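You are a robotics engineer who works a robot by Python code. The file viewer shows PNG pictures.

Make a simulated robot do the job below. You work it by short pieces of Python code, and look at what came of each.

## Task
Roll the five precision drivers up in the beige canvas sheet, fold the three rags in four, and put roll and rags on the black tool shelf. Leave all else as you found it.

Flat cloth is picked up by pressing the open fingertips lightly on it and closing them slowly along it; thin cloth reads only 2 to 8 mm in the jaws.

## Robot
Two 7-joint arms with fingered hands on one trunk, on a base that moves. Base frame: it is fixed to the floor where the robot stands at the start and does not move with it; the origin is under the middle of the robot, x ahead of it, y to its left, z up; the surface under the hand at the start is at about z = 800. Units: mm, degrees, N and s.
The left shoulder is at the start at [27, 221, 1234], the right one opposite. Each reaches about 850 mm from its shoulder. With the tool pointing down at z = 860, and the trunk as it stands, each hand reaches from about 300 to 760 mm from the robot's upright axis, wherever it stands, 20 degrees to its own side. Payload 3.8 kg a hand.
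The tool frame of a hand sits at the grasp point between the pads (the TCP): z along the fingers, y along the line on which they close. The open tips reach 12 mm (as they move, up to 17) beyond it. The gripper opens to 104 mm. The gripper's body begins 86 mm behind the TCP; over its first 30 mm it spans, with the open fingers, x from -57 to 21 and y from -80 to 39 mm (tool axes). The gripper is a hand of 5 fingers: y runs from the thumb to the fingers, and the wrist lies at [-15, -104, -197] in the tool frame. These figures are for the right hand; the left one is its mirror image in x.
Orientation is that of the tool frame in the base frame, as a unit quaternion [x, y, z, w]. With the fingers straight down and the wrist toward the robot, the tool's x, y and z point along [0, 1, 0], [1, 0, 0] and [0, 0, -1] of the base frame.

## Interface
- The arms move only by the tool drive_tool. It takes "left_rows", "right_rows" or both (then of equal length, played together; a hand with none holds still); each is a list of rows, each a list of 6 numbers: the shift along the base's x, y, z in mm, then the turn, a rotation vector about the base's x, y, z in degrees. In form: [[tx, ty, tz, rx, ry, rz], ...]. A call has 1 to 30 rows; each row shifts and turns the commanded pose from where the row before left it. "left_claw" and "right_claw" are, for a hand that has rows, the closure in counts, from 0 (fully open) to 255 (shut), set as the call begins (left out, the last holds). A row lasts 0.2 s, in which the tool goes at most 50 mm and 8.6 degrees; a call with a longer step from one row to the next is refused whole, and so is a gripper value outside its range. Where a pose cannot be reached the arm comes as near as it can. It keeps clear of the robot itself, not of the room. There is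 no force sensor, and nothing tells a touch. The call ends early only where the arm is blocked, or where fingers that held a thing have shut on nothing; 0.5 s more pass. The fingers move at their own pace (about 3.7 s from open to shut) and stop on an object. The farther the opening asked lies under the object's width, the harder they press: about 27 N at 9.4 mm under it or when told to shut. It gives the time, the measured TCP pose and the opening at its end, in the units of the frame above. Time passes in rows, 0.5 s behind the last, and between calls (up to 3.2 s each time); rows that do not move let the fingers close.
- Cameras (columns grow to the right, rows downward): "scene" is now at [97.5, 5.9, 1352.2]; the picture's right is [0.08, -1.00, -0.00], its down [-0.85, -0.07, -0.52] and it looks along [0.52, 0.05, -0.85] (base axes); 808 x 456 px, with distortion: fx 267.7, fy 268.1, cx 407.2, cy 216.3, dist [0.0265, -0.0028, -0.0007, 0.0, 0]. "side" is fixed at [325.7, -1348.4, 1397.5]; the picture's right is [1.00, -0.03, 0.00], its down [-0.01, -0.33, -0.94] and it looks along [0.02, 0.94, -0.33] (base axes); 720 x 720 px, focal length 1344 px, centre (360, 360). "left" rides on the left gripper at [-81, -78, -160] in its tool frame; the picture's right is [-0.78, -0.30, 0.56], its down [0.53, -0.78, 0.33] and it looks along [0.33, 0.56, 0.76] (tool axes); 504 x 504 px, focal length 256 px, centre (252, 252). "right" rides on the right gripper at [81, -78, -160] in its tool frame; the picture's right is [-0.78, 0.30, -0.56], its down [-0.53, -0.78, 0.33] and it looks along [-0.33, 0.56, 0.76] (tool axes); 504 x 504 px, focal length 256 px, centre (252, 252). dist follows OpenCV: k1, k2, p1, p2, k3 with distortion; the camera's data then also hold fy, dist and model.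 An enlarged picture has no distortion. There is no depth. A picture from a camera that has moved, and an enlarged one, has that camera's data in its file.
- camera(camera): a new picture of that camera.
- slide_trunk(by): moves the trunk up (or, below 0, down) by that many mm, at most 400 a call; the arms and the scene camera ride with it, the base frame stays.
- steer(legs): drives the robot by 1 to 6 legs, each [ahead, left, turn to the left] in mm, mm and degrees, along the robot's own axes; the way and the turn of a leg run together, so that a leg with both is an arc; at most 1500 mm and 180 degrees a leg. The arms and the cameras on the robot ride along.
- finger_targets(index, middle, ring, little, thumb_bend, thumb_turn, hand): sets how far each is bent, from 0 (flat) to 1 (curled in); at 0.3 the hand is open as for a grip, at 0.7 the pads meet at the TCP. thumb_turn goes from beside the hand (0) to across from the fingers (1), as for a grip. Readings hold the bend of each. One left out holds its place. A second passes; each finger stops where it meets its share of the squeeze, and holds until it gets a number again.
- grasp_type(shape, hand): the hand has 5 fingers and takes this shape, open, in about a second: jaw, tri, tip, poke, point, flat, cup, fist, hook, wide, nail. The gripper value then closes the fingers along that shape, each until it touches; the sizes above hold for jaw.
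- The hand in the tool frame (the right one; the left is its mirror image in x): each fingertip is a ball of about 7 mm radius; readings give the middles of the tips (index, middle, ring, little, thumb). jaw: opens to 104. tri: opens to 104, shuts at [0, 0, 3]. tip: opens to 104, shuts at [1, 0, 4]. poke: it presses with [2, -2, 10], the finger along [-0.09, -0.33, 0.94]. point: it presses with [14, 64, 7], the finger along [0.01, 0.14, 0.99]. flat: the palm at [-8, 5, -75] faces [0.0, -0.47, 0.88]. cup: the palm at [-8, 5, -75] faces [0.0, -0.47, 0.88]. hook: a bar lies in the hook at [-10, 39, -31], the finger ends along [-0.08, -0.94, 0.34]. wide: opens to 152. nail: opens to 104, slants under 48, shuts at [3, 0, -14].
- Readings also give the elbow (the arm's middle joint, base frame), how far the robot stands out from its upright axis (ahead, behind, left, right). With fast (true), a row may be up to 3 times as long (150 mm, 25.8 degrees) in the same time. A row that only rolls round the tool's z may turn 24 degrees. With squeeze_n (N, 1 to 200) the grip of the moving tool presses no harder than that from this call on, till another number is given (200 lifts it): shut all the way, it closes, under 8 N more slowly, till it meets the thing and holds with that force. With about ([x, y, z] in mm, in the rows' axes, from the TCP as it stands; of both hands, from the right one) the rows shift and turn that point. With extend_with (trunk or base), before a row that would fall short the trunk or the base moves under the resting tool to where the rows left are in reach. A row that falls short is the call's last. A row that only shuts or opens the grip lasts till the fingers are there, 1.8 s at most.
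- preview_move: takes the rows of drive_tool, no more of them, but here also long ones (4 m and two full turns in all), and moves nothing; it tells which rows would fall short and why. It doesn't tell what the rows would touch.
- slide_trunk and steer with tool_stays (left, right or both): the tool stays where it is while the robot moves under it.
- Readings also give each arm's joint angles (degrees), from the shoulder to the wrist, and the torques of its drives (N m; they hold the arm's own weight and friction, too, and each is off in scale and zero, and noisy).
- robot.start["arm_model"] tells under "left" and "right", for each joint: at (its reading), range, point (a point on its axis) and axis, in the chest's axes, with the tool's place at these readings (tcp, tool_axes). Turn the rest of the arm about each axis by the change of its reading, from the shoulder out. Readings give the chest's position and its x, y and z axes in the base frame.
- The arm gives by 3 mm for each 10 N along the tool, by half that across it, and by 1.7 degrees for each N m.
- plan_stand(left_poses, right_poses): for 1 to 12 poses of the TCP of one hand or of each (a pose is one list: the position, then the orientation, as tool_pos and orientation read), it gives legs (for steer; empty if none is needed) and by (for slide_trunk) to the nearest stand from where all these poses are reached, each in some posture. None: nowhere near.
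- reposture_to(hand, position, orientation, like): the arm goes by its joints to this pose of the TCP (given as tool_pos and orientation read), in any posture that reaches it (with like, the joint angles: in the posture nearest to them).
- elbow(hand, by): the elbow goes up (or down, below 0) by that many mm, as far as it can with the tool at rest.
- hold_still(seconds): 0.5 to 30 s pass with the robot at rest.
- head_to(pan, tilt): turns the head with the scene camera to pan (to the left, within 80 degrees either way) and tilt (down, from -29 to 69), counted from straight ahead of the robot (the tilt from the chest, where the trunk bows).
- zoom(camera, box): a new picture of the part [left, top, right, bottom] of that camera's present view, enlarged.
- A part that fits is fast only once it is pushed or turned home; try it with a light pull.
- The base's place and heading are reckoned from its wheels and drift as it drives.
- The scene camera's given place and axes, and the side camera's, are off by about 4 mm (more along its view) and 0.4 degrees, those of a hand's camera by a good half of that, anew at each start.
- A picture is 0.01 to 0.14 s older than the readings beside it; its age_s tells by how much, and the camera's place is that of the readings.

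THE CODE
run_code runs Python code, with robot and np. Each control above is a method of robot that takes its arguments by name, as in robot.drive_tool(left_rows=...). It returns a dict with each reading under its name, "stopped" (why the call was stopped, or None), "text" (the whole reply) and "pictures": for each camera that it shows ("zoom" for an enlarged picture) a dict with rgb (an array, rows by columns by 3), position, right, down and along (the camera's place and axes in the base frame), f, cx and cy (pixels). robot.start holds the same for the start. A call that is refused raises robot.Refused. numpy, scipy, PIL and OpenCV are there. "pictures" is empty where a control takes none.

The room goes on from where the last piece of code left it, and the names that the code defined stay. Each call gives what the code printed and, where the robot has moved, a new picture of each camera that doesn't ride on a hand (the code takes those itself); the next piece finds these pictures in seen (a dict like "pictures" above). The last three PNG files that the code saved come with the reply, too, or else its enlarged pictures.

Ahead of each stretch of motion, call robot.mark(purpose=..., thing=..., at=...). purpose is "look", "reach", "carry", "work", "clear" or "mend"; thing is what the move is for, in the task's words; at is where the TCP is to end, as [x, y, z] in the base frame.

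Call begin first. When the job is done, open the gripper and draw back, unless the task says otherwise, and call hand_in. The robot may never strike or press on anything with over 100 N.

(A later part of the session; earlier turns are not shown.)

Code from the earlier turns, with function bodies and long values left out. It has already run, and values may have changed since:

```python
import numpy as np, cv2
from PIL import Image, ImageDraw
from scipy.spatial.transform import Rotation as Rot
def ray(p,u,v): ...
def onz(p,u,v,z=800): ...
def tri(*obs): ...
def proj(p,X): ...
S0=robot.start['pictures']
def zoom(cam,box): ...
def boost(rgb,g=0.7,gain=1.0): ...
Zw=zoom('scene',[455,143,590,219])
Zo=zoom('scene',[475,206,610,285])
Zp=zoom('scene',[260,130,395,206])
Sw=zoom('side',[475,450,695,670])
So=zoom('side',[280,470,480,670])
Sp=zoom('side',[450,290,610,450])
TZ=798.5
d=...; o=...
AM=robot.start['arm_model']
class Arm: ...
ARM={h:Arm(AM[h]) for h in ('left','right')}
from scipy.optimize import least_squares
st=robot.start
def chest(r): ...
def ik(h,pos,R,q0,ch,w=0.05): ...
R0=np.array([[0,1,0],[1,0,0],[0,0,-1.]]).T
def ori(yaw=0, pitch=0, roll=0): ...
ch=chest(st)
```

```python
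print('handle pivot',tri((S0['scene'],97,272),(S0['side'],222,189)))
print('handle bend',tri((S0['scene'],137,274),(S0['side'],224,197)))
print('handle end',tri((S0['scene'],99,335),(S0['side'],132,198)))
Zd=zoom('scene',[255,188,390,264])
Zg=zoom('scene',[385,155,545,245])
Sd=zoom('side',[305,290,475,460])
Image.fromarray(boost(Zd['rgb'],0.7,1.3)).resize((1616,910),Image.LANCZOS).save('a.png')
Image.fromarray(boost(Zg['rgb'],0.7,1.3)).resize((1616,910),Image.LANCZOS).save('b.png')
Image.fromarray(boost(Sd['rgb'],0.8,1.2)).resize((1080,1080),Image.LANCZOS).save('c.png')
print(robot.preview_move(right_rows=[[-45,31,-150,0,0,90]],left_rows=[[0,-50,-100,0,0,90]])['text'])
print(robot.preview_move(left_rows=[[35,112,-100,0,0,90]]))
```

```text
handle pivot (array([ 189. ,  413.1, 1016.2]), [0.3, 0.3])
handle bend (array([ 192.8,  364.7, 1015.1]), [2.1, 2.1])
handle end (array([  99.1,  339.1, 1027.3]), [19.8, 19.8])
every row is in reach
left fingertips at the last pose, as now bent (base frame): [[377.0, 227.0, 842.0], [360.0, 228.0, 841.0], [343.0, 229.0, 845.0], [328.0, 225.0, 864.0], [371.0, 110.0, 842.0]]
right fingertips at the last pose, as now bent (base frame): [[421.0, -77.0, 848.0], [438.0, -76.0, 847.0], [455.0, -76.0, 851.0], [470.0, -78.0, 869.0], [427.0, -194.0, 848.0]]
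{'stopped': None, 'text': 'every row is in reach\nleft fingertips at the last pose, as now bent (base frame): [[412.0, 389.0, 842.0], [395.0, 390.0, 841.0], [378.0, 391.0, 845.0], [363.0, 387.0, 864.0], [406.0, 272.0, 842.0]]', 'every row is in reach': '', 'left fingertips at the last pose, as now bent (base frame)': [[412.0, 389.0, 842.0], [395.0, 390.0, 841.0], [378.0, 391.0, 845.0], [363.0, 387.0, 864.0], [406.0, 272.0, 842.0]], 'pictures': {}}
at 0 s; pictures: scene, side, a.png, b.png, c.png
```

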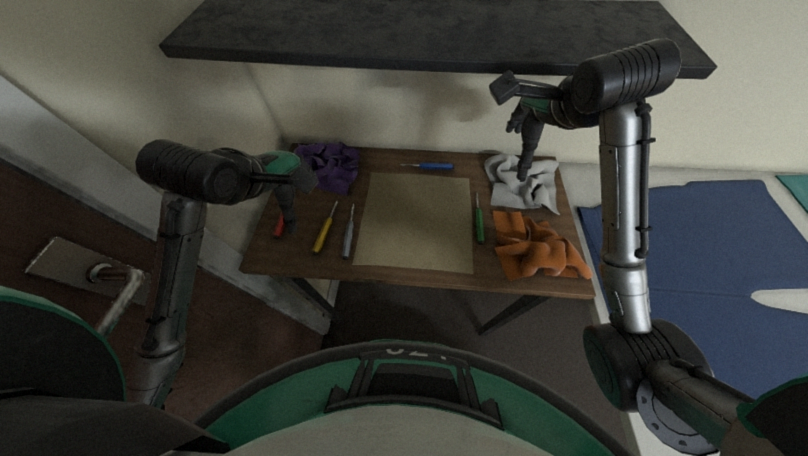

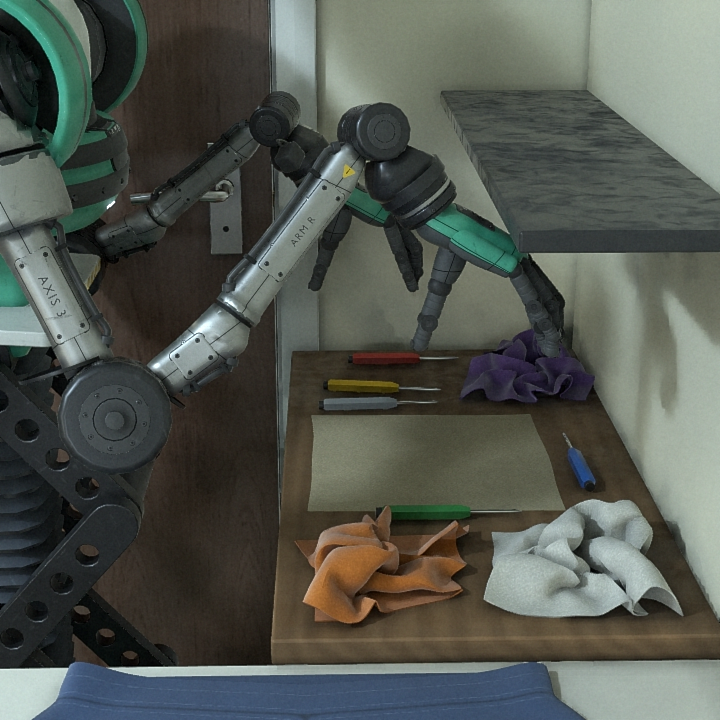

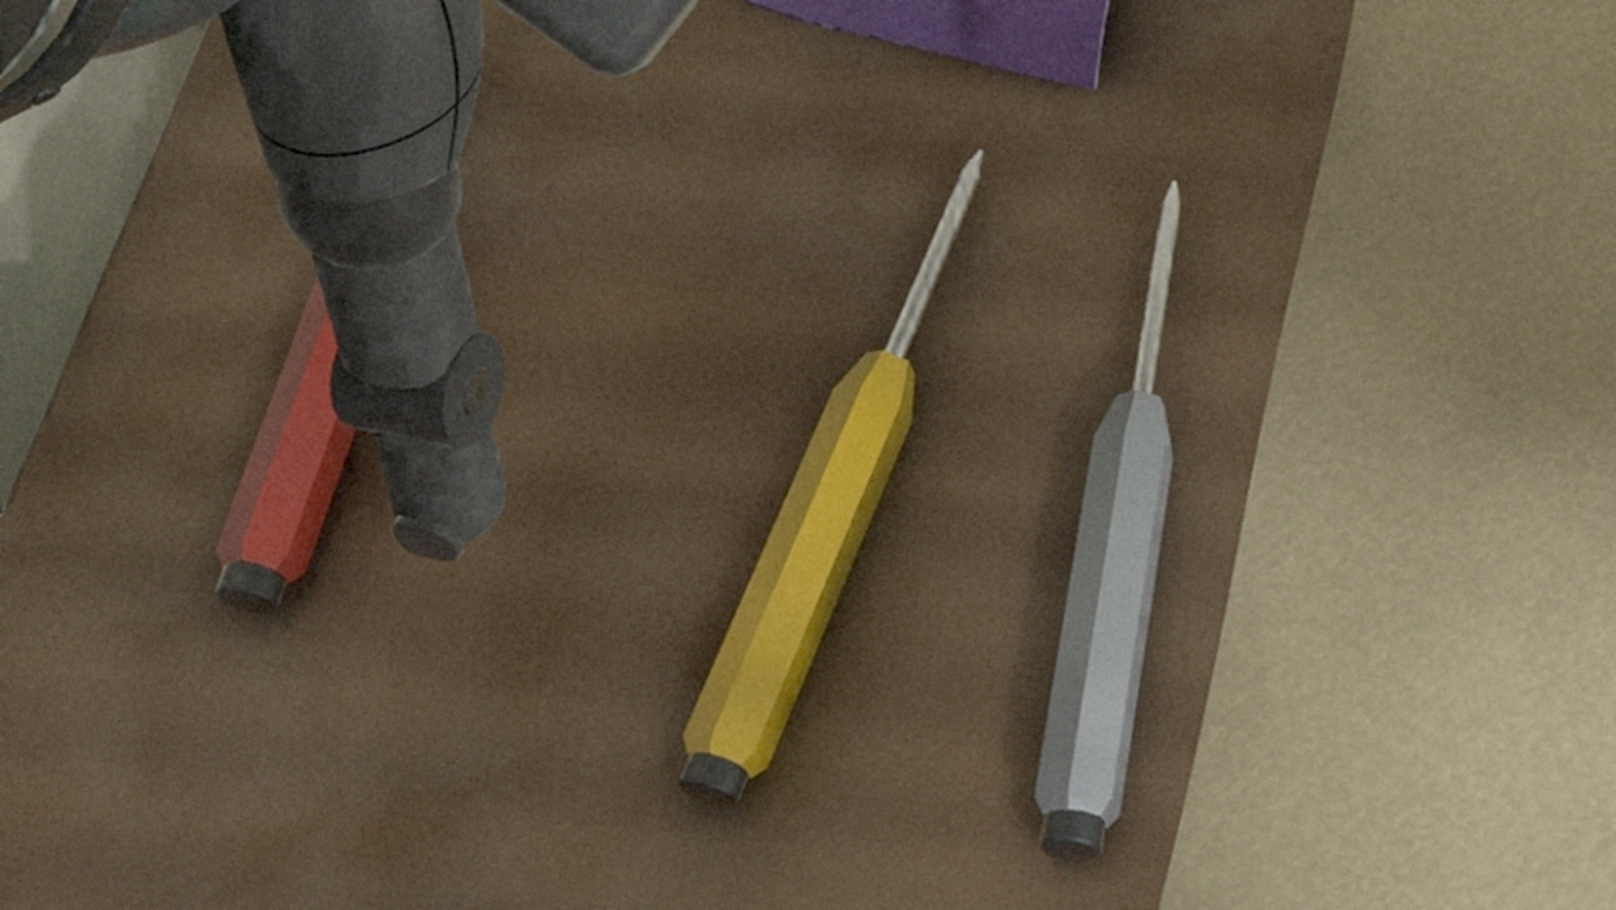

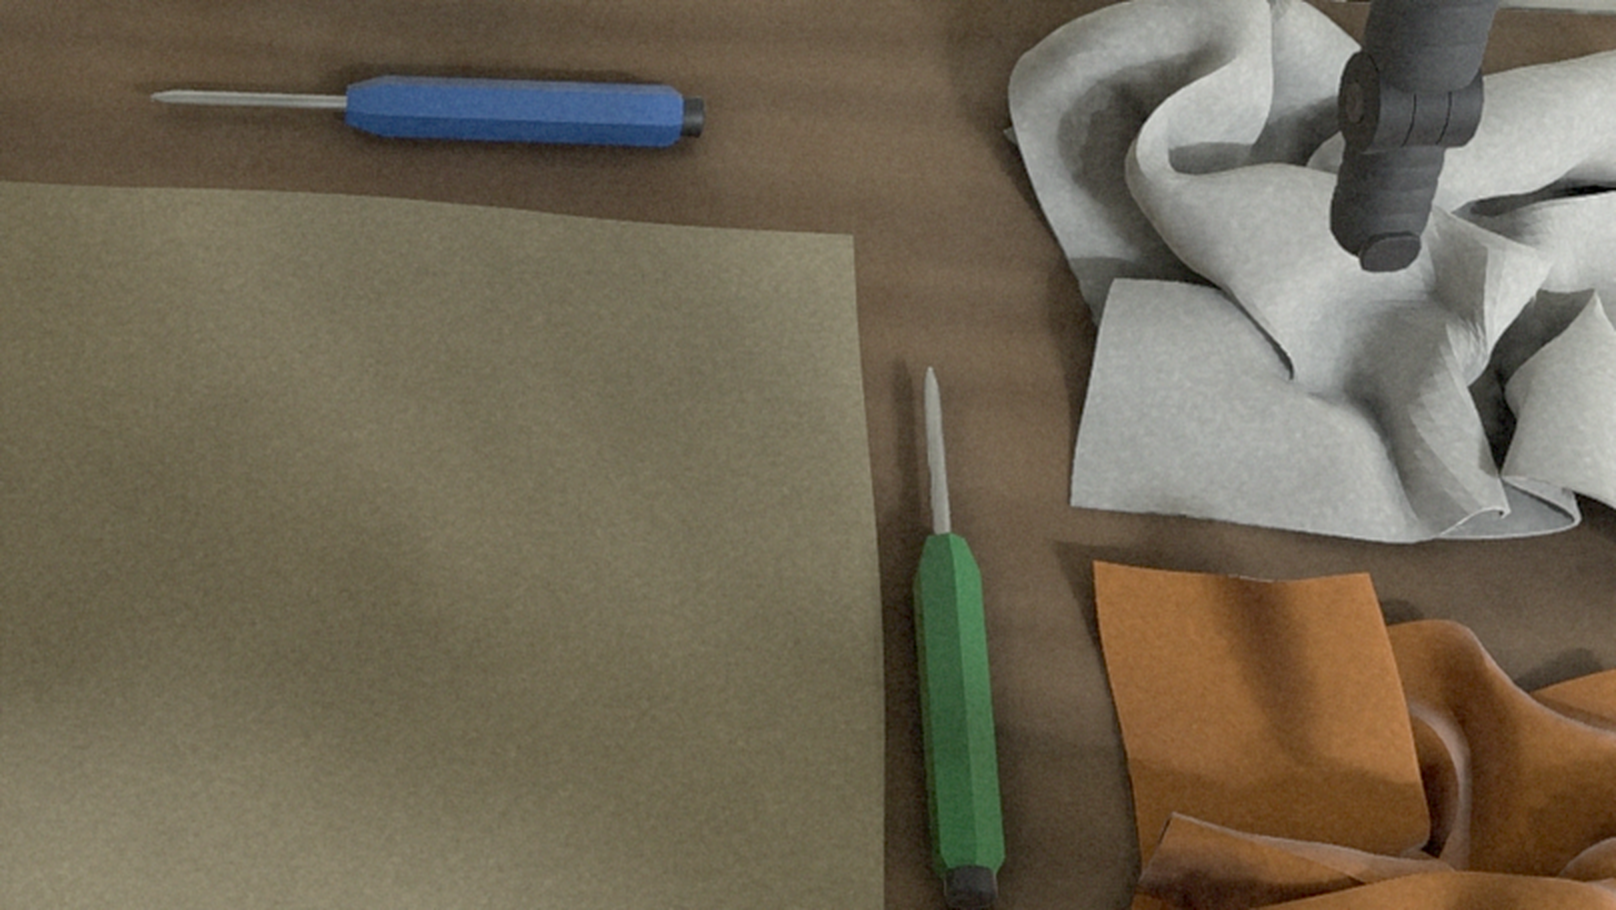

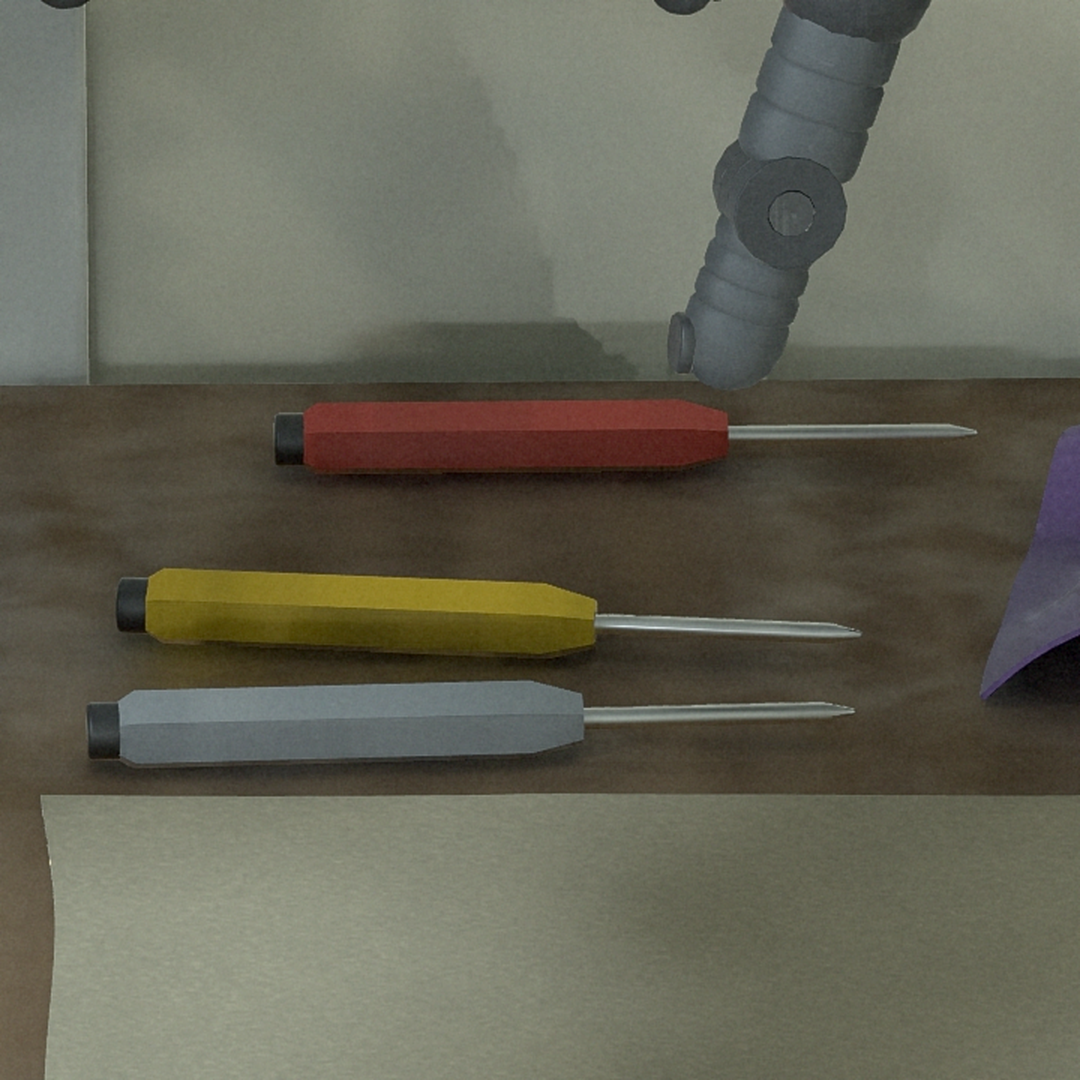

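```python
D={}
D['grey']=(tri((Zd,1072/2,843/2),(Sd,87/1.5,731/1.5))[0],tri((Zd,1174/2,182/2),(Sd,855/1.5,710/1.5))[0])
D['yellow']=(tri((Zd,710/2,786/2),(Sd,117/1.5,604/1.5))[0],tri((Zd,981/2,151/2),(Sd,862/1.5,633/1.5))[0])
rb=tri((Zd,247/2,595/2),(Sd,274/1.5,439/1.5))[0]
D['red']=(rb,onz(Sd,977/1.5,432/1.5,rb[2]))
print('red tip via left cam',onz(S0['left'],227,275,805),'butt..',onz(S0['left'],299,251,805))
D['green']=(tri((Zg,971/2,893/2),(So,345,154))[0],tri((Zg,931/2,367/2),(Sw,155,201))[0])
D['blue']=(tri((Zg,703/2,118/2),(Sw,376,119))[0],tri((Zg,152/2,97/2),(Sp,511,643))[0])
for k,(b,t) in D.items(): print(k,b,t,round(np.linalg.norm(t-b),1),round(np.degrees(np.arctan2(t[1]-b[1],t[0]-b[0])),1))
print('green width',onz(Zg,919/2,700/2,805)-onz(Zg,992/2,700/2,805))
from scipy.interpolate import PchipInterpolator
from scipy.spatial.transform import Slerp
HS=('left','right')
CMD={h:(np.array(st[h+'_tool_pos'],float),Rot.from_quat(st[h+'_orientation']).as_matrix()) for h in HS}
LAST=dict(st)
def claw(w): return int(round(np.clip(255*(1-w/104.),0,255)))
def rang(A,B): return np.degrees(Rot.from_matrix(B@A.T).magnitude())
def dense(start,wps,wmax=8.0):
    # wps: (pos,R or None,speed mm/row)
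    P=[start[0]];R=[start[1]];V=[]
    for w in wps:
        P.append(np.array(w[0],float));R.append(R[-1] if w[1] is None else w[1]);V.append(w[2] if len(w)>2 else 40)
    P=np.array(P);u=np.r_[0,np.cumsum([max(np.linalg.norm(P[i+1]-P[i]),rang(R[i],R[i+1])*1.0,1e-3) for i in range(len(V))])]
    uu=np.linspace(0,u[-1],600);pp=PchipInterpolator(u,P)(uu)
    rv=[np.zeros(3)]
    rr=Slerp(u,Rot.from_matrix(np.array(R)))(uu)
    seg=np.clip(np.searchsorted(u,uu[1:]-1e-9)-1,0,len(V)-1)
    dp=np.linalg.norm(np.diff(pp,axis=0),axis=1);da=np.degrees((rr[1:]*rr[:-1].inv()).magnitude())
    dt=np.maximum(dp/np.array(V)[seg],da/wmax)+1e-9
    return pp,rr,np.r_[0,np.cumsum(dt)]
def sample(dn,n,delay=0,m=None):
    pp,rr,t=dn;m=m or n-delay
    w=np.ones(m)
    if m>=3: w[0]=w[-1]=0.5
    s=np.r_[np.zeros(delay+1),np.cumsum(w)/w.sum(),np.ones(n-delay-m)]*t[-1]
    s=np.clip(s,0,t[-1])
    p=np.stack([np.interp(s,t,pp[:,k]) for k in range(3)],1);r=Slerp(t,rr)(s)
    return p,r
def torows(p,r):
    return np.c_[np.diff(p,axis=0),np.degrees((r[1:]*r[:-1].inv()).as_rotvec())].round(3).tolist()
def plan(left=None,right=None,nmin=1,delay={},wmax=8.0,own=False):
    dn={h:dense(CMD[h],w,wmax) for h,w in (('left',left),('right',right)) if w}
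    need={h:(int(np.ceil(d[2][-1]+1)) if d[2][-1]>1.0 else 1) for h,d in dn.items()}
    n=max([nmin]+[need[h]+delay.get(h,0) for h in dn])
    return {h:sample(d,n,delay.get(h,0),need[h] if own else None) for h,d in dn.items()}
SPH=np.array([[6,30,-25,12],[-28,30,-25,12],[-43,35,-35,12],[8,42,-62,16],[-12,42,-62,16],[-40,40,-66,16],[-15,10,-95,32],[5,5,-95,25],[-38,5,-95,22],[-15,-25,-120,38],[-15,-60,-155,45],[-15,-104,-197,48],[0,-40,-65,22],[0,-25,-30,13],[86,-86,-171,28],[45,-80,-168,12]],float)
def spheres(h,p,R,P=None):
    s=SPH.copy()
    if h=='left': s[:,0]*=-1
    out=np.c_[s[:,:3]@R.T+p,s[:,3]]
    if P is not None:
        ex=[np.r_[P[3],62]]+[np.r_[P[3]+(P[5]-P[3])*t,34] for t in (.25,.45,.65,.85)]+[np.r_[P[1]+(P[3]-P[1])*t,45] for t in (.6,.8)]
        out=np.r_[out,np.array(ex)]
    return out
BOX={'shelf':([475,-362,1132],[665,390,1150]),'back':([665,-900,0],[900,900,2500]),'leftwall':([-900,405,0],[900,900,2500]),'lever':([80,352,1004],[202,420,1027]),'table':([277,-360,770],[665,392,798.5])}
def boxd(S,b):
    lo,hi=map(np.array,b);d=np.linalg.norm(np.maximum(0,np.maximum(lo-S[:,:3],S[:,:3]-hi)),axis=1)-S[:,3];return d.min(),int(d.argmin())
def check(pl,ch=None,verbose=True):
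    ch=ch or chest(LAST);n=len(next(iter(pl.values()))[0]);q={h:np.array(LAST[h+'_joint angles']) for h in HS};res={};SS={}
    for i in range(n):
        for h in HS:
            if h in pl: p,R=pl[h][0][i],pl[h][1][i].as_matrix()
            elif i==0: p,R=CMD[h]
            else: continue
            q[h],e,er,P=ik(h,p,R,q[h],ch);SS[h]=spheres(h,p,R,P)
            if h in pl:
                if e>2 or er>1: res[h+' ikerr']=(round(e,1),round(er,1),i)
                for k,b in BOX.items():
                    d,j=boxd(SS[h],b)
                    if d<res.get(h+' '+k,(45,))[0] and not(k=='table' and d>8): res[h+' '+k]=(round(d),j,i)
                if i==n-1 and verbose: print(h,'end q',q[h],'elbow',P[3])
        A,B=SS['left'],SS['right'];M=np.linalg.norm(A[:,None,:3]-B[None,:,:3],axis=2)-A[:,None,3]-B[None,:,3]
        if M.min()<res.get('hands',(60,))[0]: res['hands']=(round(M.min()),tuple(int(x) for x in np.unravel_index(M.argmin(),M.shape)),i)
    print('rows',n-1,res)
    if n-1<=30:
        print(robot.preview_move(**{h+'_rows':torows(*pl[h]) for h in pl})['text'].split('\n')[0])
def show(r,hs=HS):
    print('t',r['time'],'stopped',r['stopped'],'chest',r['chest position'])
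    for h in hs:
        p=np.array(r[h+'_tool_pos']);R=Rot.from_quat(r[h+'_orientation']).as_matrix()
        print(h,p,'err',p-CMD[h][0],round(rang(R,CMD[h][1]),1),'w',r[h+'_grip_width'],'elbow',r[h+'_elbow'],'q',r[h+'_joint angles'],'tq',r[h+'_joint torques'])
        print('    tips',r[h+'_fingertips'])
def run(pl,lw=None,rw=None,quiet=False,**kw):
    global LAST
    rows={h:torows(*pl[h]) for h in pl};n=len(next(iter(rows.values())))
    for a in range(0,n,30):
        args={h+'_rows':rows[h][a:a+30] for h in rows}
        if lw is not None: args['left_claw']=claw(lw)
        if rw is not None: args['right_claw']=claw(rw)
        r=robot.drive_tool(**args,**kw);LAST=r
        b=min(a+30,n)
        for h in pl: CMD[h]=(pl[h][0][b].copy(),pl[h][1][b].as_matrix())
        if r['stopped']:
            print('STOPPED',r['text']);break
    if not quiet: show(r,[h for h in HS if h in pl])
    return r
def tips(h,r=None):
    r=r or LAST;return np.array(r[h+'_fingertips'])@Rot.from_quat(r[h+'_orientation']).as_matrix().T+np.array(r[h+'_tool_pos'])
def cam(c): return robot.camera(camera=c)['pictures'][c]
def along(k,s):
    b,t=D[k];return b+(t-b)/np.linalg.norm(t-b)*s
def head(k):
    b,t=D[k];return np.degrees(np.arctan2(t[1]-b[1],t[0]-b[0]))
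g=along('green',48);rd=along('red',58)
pl=plan(right=[([440,-150,900],ori(40)),([g[0],g[1],835],ori(90+head('green')))],left=[([385,265,895],ori(50)),([rd[0],rd[1],835],ori(90+head('red')),25)])
check(pl)
```

```text
red tip via left cam [503.9 324.9 805. ] butt.. [469.5 204.3 805. ]
grey [315.4 162.7 804.9] [462.2 171.5 804.1] 147.0 3.4
yellow [321.2 231.7 804.7] [466.9 213.1 804. ] 146.9 -7.3
red [353.9 331.1 803.8] [501.3 332.2 803.8] 147.5 0.4
green [ 373.9 -135.1  805.9] [ 520.7 -134.5  805.2] 146.7 0.3
blue [599.  -78.5 805.7] [596.4  68.7 804.7] 147.2 91.0
green width [-1.3 16.9  0. ]
left end q [   8.1   -2.5    2.6  105.9  -41.2 -104.4   75.1] elbow [ 80.4 209.8 945.6]
right end q [ 18.7  24.1 -17.3  96.6  62.6 -89.9 -67. ] elbow [ 125.7 -332.2  980.8]
rows 13 {'left leftwall': (15, 3, 13), 'left lever': (32, 17, 0), 'right shelf': (-7, 9, 0)}
every row is in reach
at 0 s; pictures: scene, side
```

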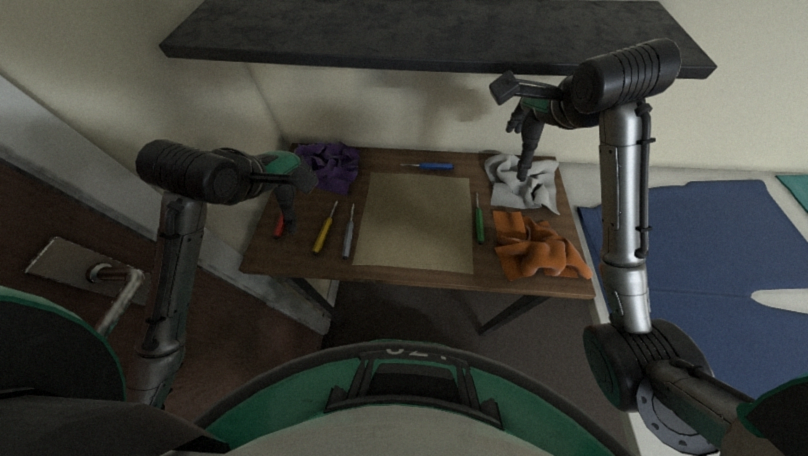

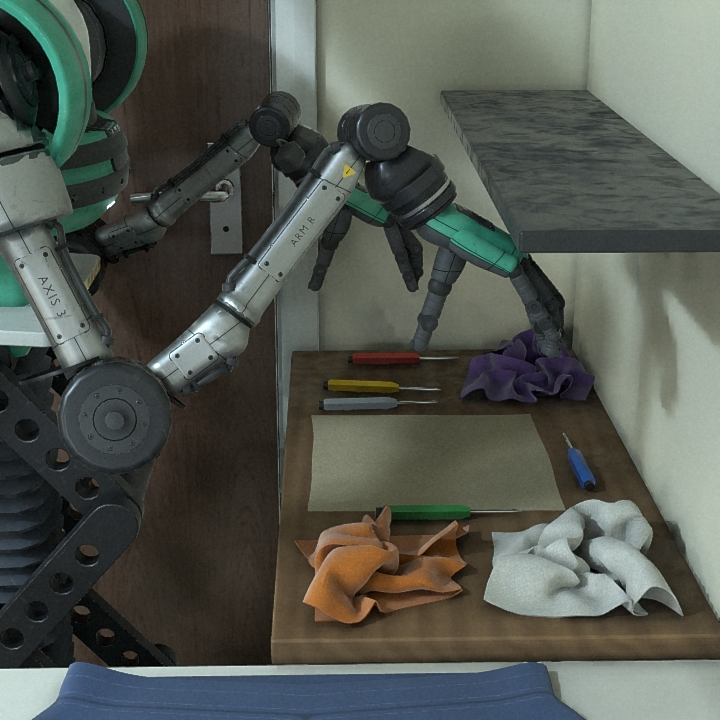

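```python
robot.mark(purpose='reach',thing='green and red precision drivers',at=[float(g[0]),float(g[1]),835])
r=run(pl,lw=30,rw=30,squeeze_n=10)
print(tips('left'),tips('right'))
Lp=cam('left');Rp=cam('right')
def overlay(p,pts,name,scale=2,g=0.75,gain=1.2,col=(255,0,255)):
    im=Image.fromarray(boost(p['rgb'],g,gain));im=im.resize((int(im.width*scale),int(im.height*scale)),Image.LANCZOS);d=ImageDraw.Draw(im)
    if pts is not None and len(pts):
        for u,v in proj(p,pts)*scale: d.ellipse([u-3,v-3,u+3,v+3],outline=col)
    if name: im.save(name)
    return im
def zat(c,X,half,p=None):
    p=p or cam(c);u,v=proj(p,X)[0];H,W=p['rgb'].shape[:2];hw=half*W/H if c=='scene' else half
    u=np.clip(u,hw,W-hw);v=np.clip(v,half,H-half)
    return zoom(c,[u-hw,v-half,u+hw,v+half])
ZL=zat('left',along('red',70),90,Lp);ZR=zat('right',along('green',70),90,Rp)
pts=[x for k in D for x in D[k]]
overlay(ZL,np.r_[pts,tips('left')],'a.png');overlay(ZR,np.r_[pts,tips('right')],'b.png')
Sx=zoom('side',[300,270,560,530]);overlay(Sx,np.r_[pts,tips('left'),tips('right')],'c.png',1.5)
```

```text
t 3.1 stopped None chest [-12.6, -0.2, 1236.2]
left [411.5 331.5 835.1] err [-0.4 -0.1  0.1] 0.3 w 29.8 elbow [81.2, 247.9, 947.0] q [8.2, 5.6, -2.8, 105.9, -33.4, -109.0, 81.1] tq [8.53, 1.69, 0.6, 6.39, -0.69, 0.03, -0.05]
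    tips [[-6.2, 22.0, 3.3], [11.1, 22.0, 4.0], [27.5, 22.8, -0.2], [42.5, 25.2, -11.7], [0.0, -23.2, 3.0]]
right [ 422.1 -134.5  835.4] err [0.2 0.4 0.4] 0.2 w 29.4 elbow [127.2, -338.9, 983.8] q [19.3, 25.6, -18.8, 96.6, 64.3, -88.6, -66.3] tq [11.82, 1.56, 5.03, 5.75, 0.77, 0.37, 0.07]
    tips [[5.7, 22.2, 4.9], [-11.1, 21.6, 4.0], [-27.5, 23.3, 0.0], [-41.2, 24.9, -12.4], [-0.2, -23.0, 2.8]]
[[417.5 353.6 831.9]
 [400.2 353.4 831.2]
 [383.8 354.1 835.4]
 [368.8 356.3 847. ]
 [411.7 308.3 832. ]] [[ 416.3 -112.3  830.6]
 [ 433.1 -112.8  831.5]
 [ 449.5 -111.1  835.5]
 [ 463.2 -109.5  847.9]
 [ 422.4 -157.5  832.5]]
at 3 s; pictures: scene, side, a.png, b.png, c.png
```

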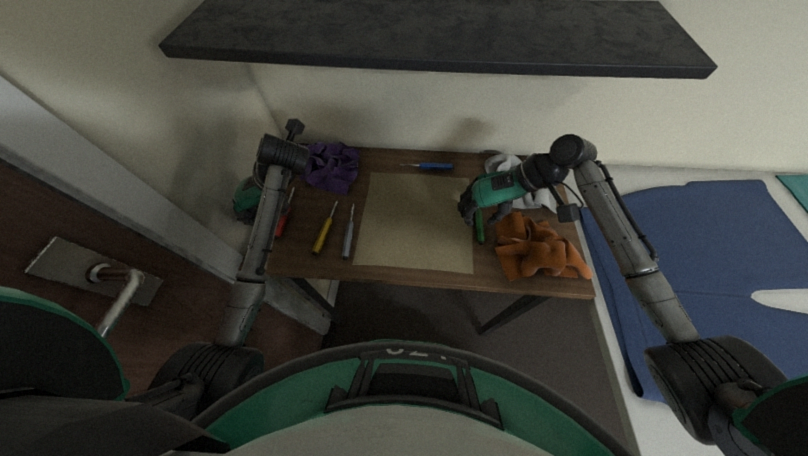

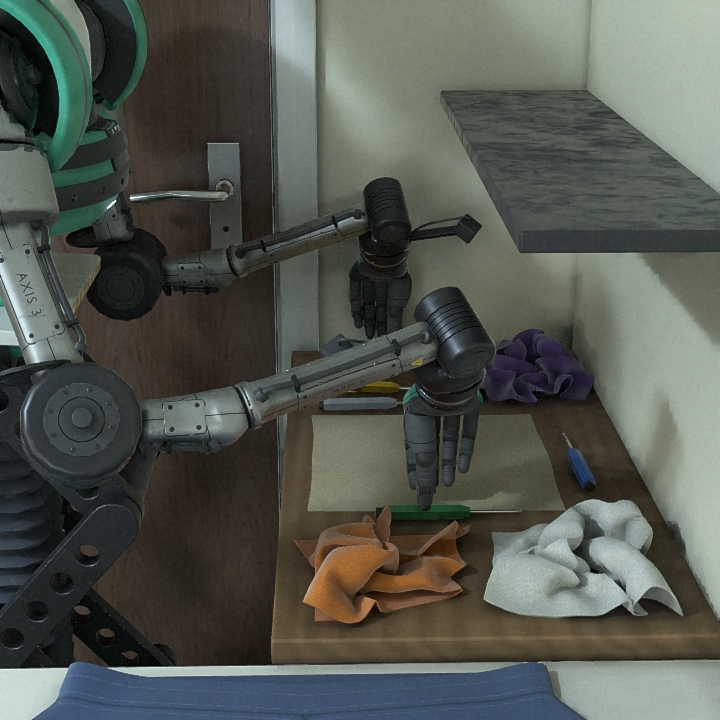

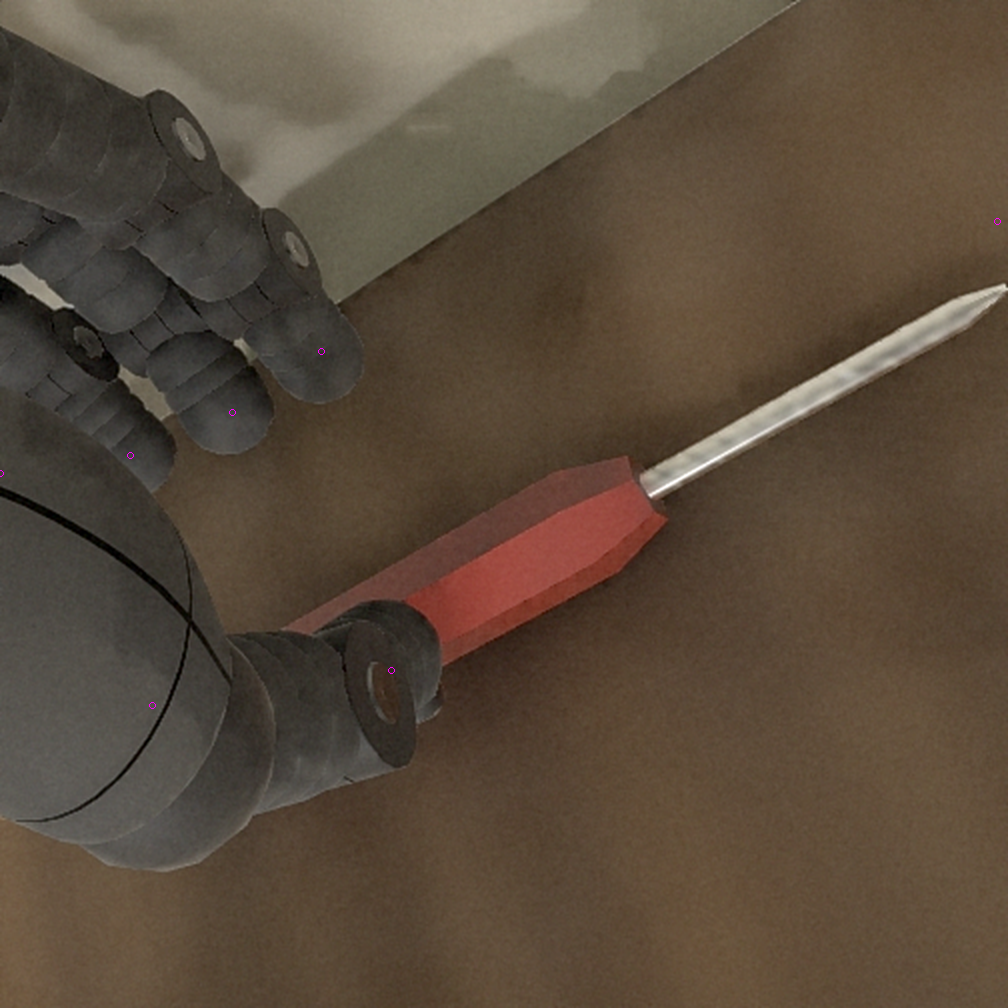

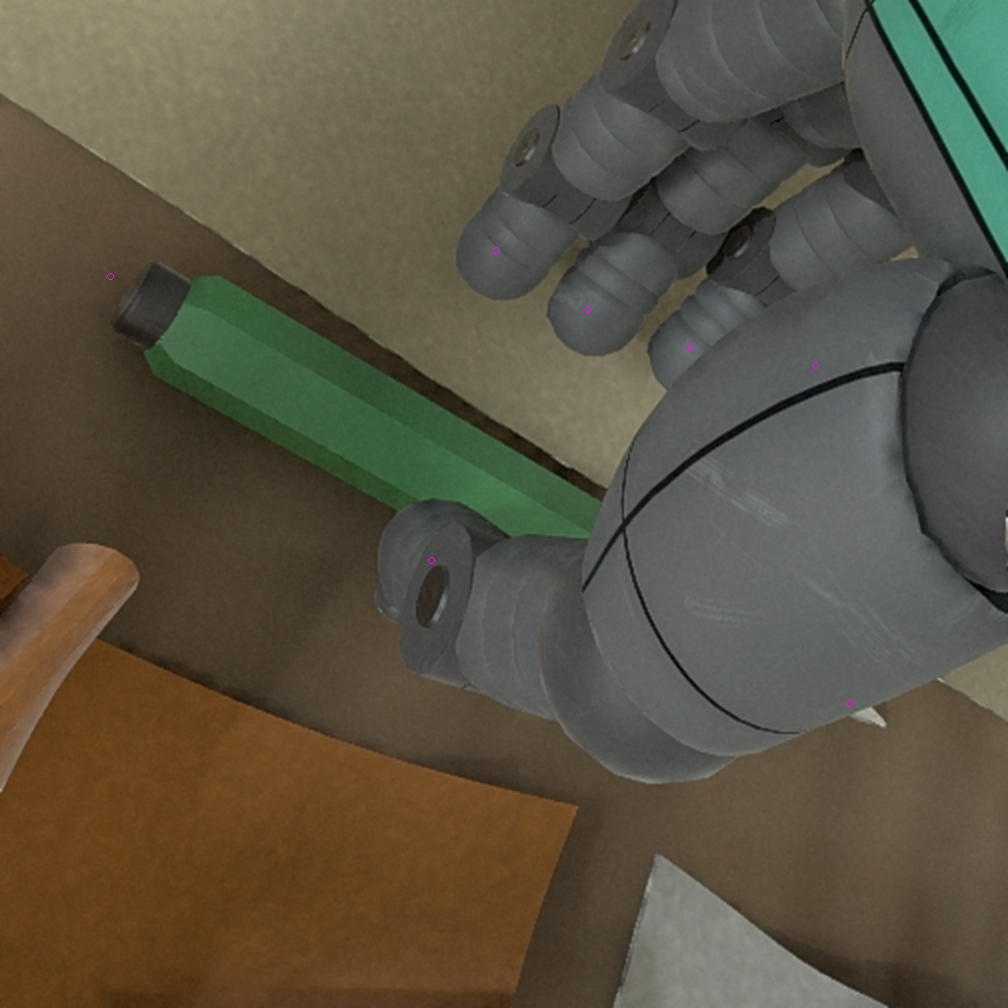

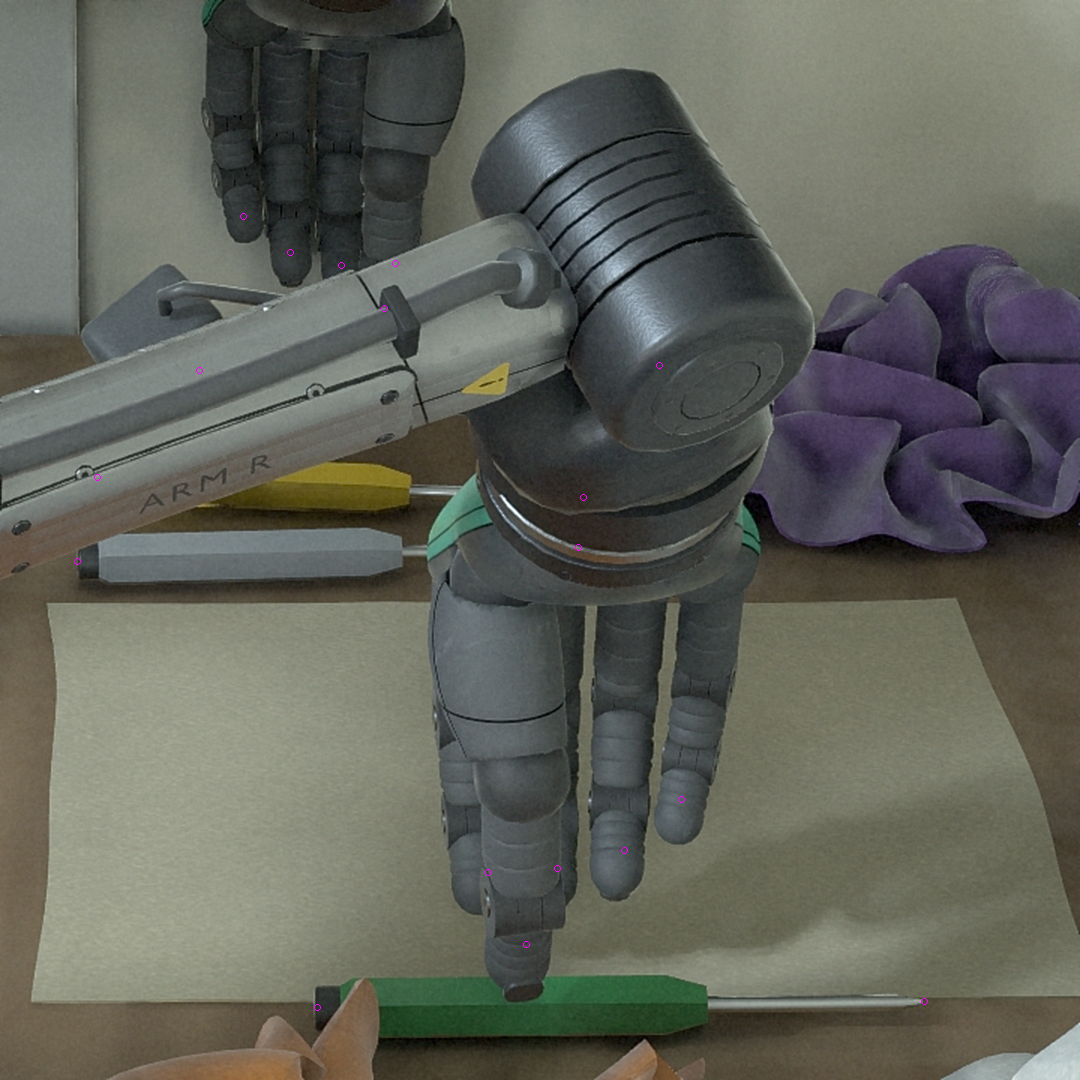

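```python
CV=np.array([[306.3,145.6,798.5],[569.5,145.4,798.5],[566.5,-118,798.5],[305.3,-116.1,799]])
overlay(Lp,np.r_[pts,CV],'a.png',2.2);overlay(Rp,np.r_[pts,CV],'b.png',2.2)
Zs=zat('scene',[430,-130,830],38);overlay(Zs,np.r_[pts,tips('right')],'c.png',2)
def fitdelta(obs):
    A=np.zeros((3,3));b=np.zeros(3);L=[]
    for p,u,v,X in obs:
        o,d=ray(p,u,v);M=np.eye(3)-np.outer(d,d);A+=M;b+=M@(np.array(X)-o);L.append((M,np.array(X)-o))
    dl=np.linalg.solve(A,b);return dl,[round(float(np.linalg.norm(M@(x-dl))),1) for M,x in L]
print(fitdelta([(ZR,131/2,305/2,D['green'][0]),(ZR,885/2,725/2,D['green'][1])]))
```

```text
(array([-3.4,  3.3, -5.4]), [0.9, 0.9])
at 3 s; pictures: a.png, b.png, c.png
```

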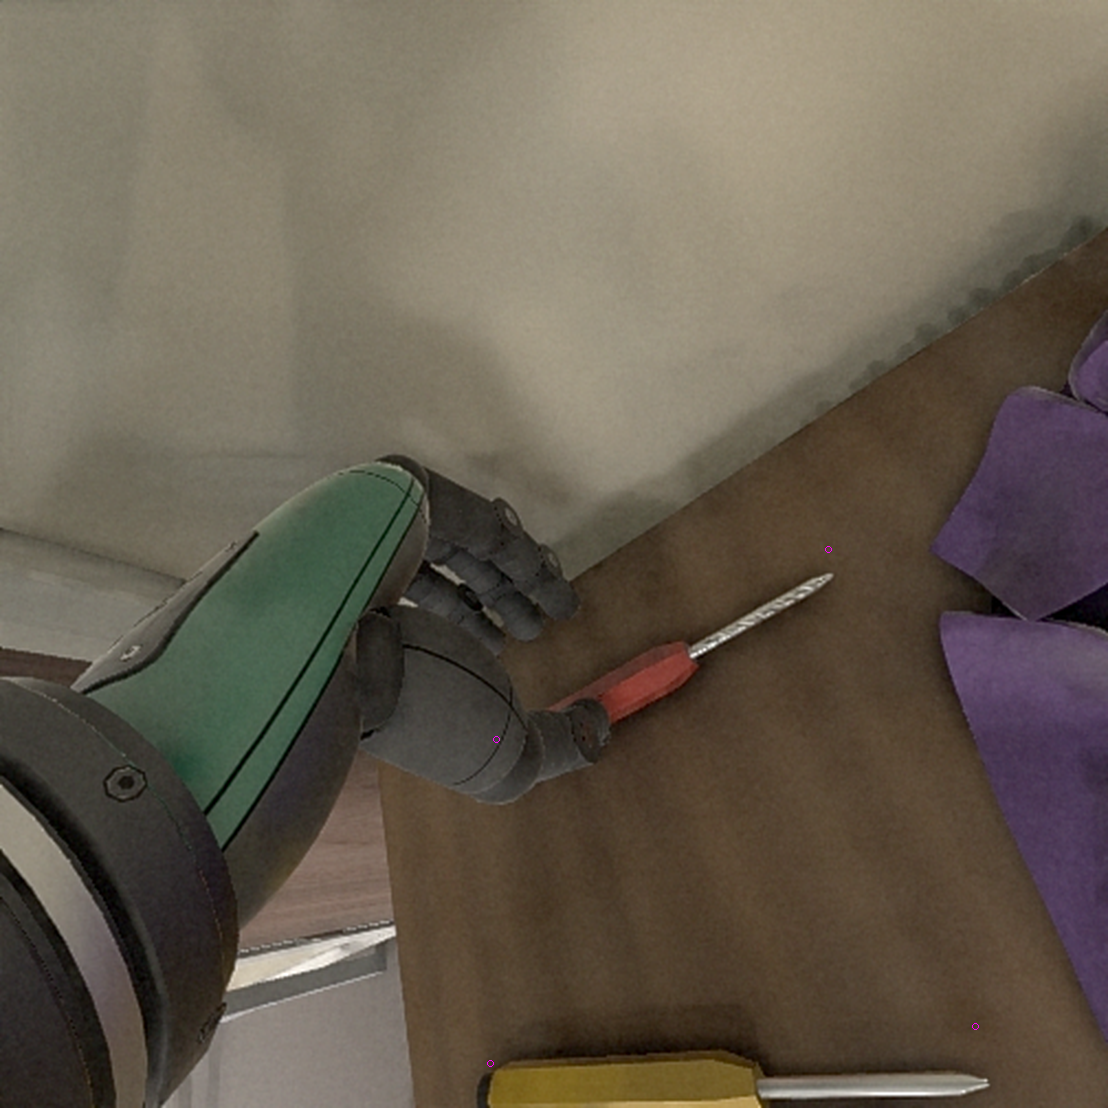

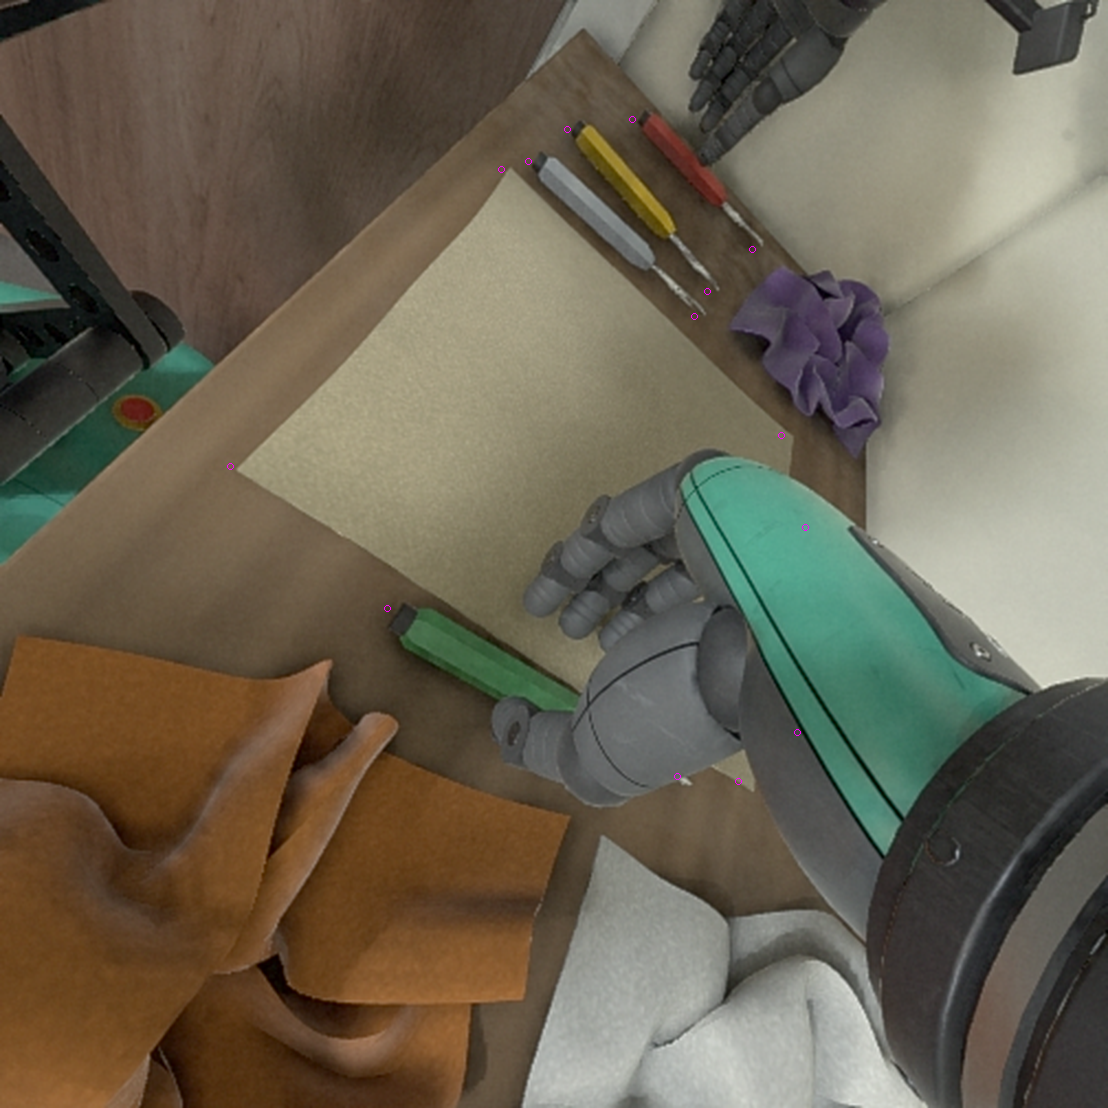

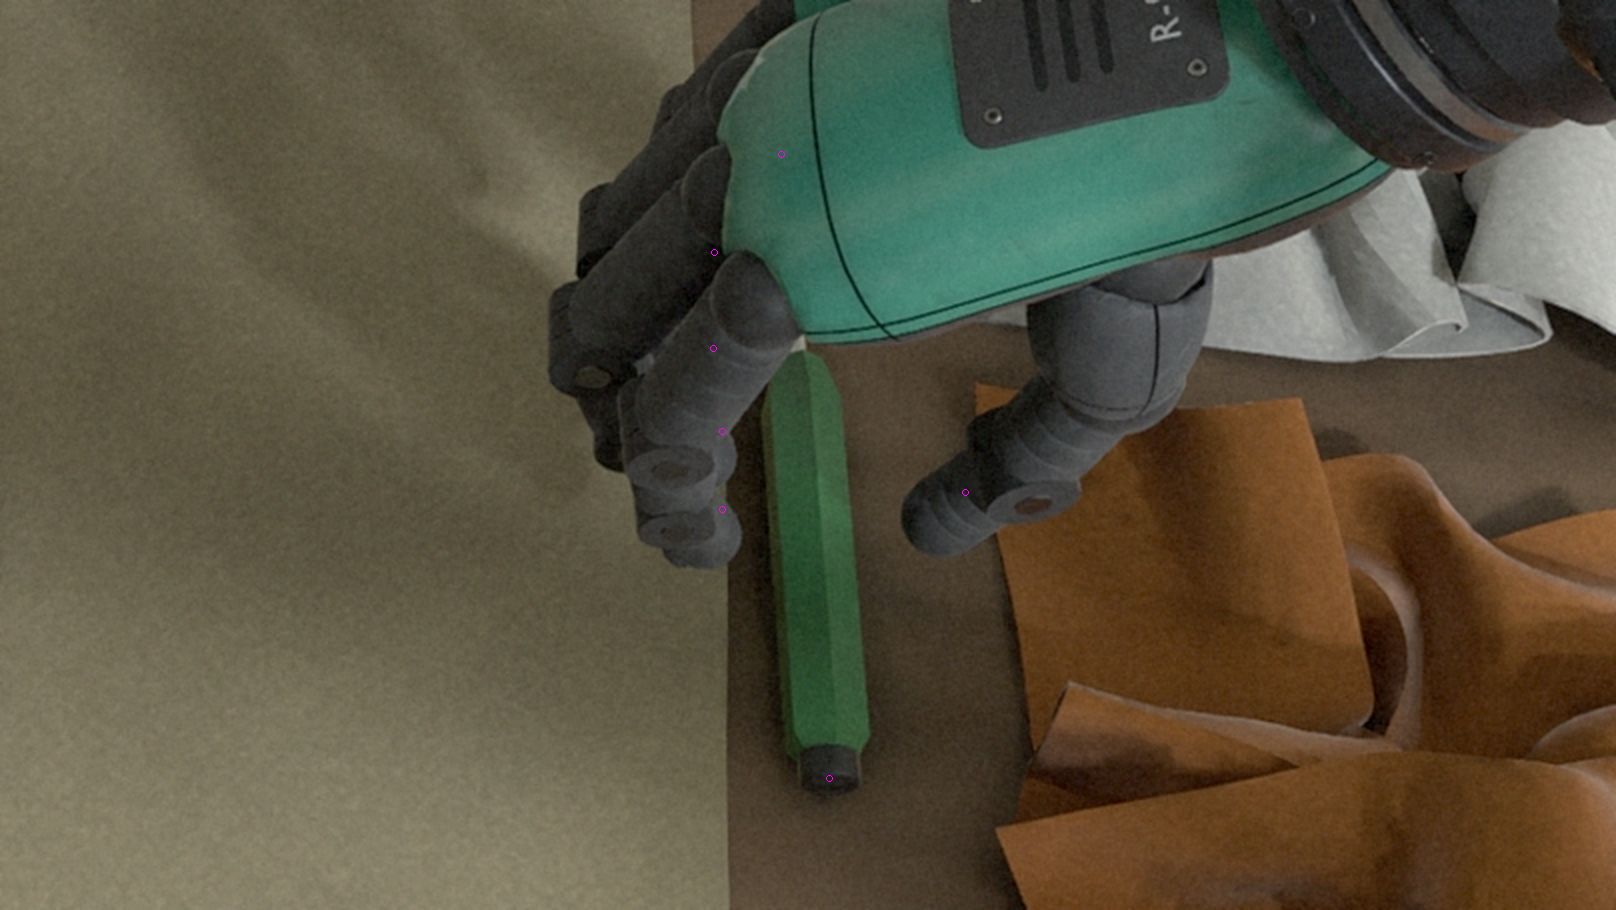

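```python
print('thumb',tri((Zs,938/2,522/2),(Sx,518/1.5,968/1.5)),tips('right')[4])
print('index',tri((Zs,707/2,535/2),(Sx,479/1.5,886/1.5)),tips('right')[0])
def pnp(h,p,obs,prior=0.5,r=None):
    r=r or LAST
    T=np.array(r[h+'_tool_pos'])
    def mod(x):
        Rm=Rot.from_rotvec(np.radians(x[3:])).as_matrix();q=dict(p);q['position']=T+x[:3]+Rm@(np.array(p['position'])-T)
        for k in ('right','down','along'): q[k]=Rm@np.array(p[k])
        return q
    def f(x):
        q=mod(x);e=[]
        for u,v,X in obs:
            o,d=ray(q,u,v);w=np.array(X)-o;e+=list(w-d*(w@d))
        return np.r_[e,x[3:]/prior]
    s=least_squares(f,np.zeros(6));return s.x,np.linalg.norm(s.fun[:-3].reshape(-1,3),axis=1)
k=2.2
print(pnp('right',Rp,[(511/k,168/k,CV[0]),(793/k,436/k,CV[1]),(753/k,791/k,CV[2]),(237/k,469/k,CV[3]),(705/k,314/k,D['grey'][1]),(718/k,289/k,D['yellow'][1]),(394/k,618/k,D['green'][0]),(692/k,784/k,D['green'][1])]))
print(pnp('left',Lp,[(834/k,575/k,D['red'][1]),(989/k,1083/k,D['yellow'][1]),(480/k,1094/k,D['yellow'][0])]))
print('red tip by left, side',onz(Lp,834/k,575/k,810),onz(Lp,834/k,575/k,805),'shaft root',onz(Lp,691/k,655/k,810))
print('red tip two left views',tri((Lp,834/k,575/k),(S0['left'],227,275)),'yellow tip',tri((Lp,989/k,1083/k),(S0['left'],299,251)))
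print('green butt two right views',tri((Rp,394/k,618/k),(S0['right'],104,398)),'tip',tri((Rp,692/k,784/k),(S0['right'],167,283)),'canvas FR',tri((Rp,753/k,791/k),(S0['right'],172,257)),'NR',tri((Rp,237/k,469/k),(S0['right'],35,475)))
```

```text
thumb (array([ 420.5, -154.2,  824.8]), [0.2, 0.2]) [ 422.4 -157.5  832.5]
index (array([ 413.9, -110.2,  825.7]), [0.4, 0.4]) [ 416.3 -112.3  830.6]
(array([-2.9,  3.1, -5.8, -0.3,  0.3,  0.1]), array([0.9, 0.1, 0.4, 0.3, 0.6, 0.2, 1.1, 0.7]))
(array([ 2.6,  7.9, -2.5,  0.1, -0.2,  0.5]), array([0.6, 0.8, 1. ]))
red tip by left, side [498.1 321.5 810. ] [498.2 323.4 805. ] shaft root [445.9 320.9 810. ]
red tip two left views (array([498.1, 320.1, 813.1]), [0.3, 0.3]) yellow tip (array([465.3, 204.2, 810.7]), [1.4, 1.4])
green butt two right views (array([ 379.2, -137.6,  806.1]), [1.8, 1.8]) tip (array([ 527.6, -135.2,  807.5]), [0.1, 0.1]) canvas FR (array([ 565.7, -122.9,  808.1]), [0.2, 0.2]) NR (array([ 309.2, -118.6,  804.1]), [0.9, 0.9])
at 3 s; pictures: none, as the robot has not moved
```

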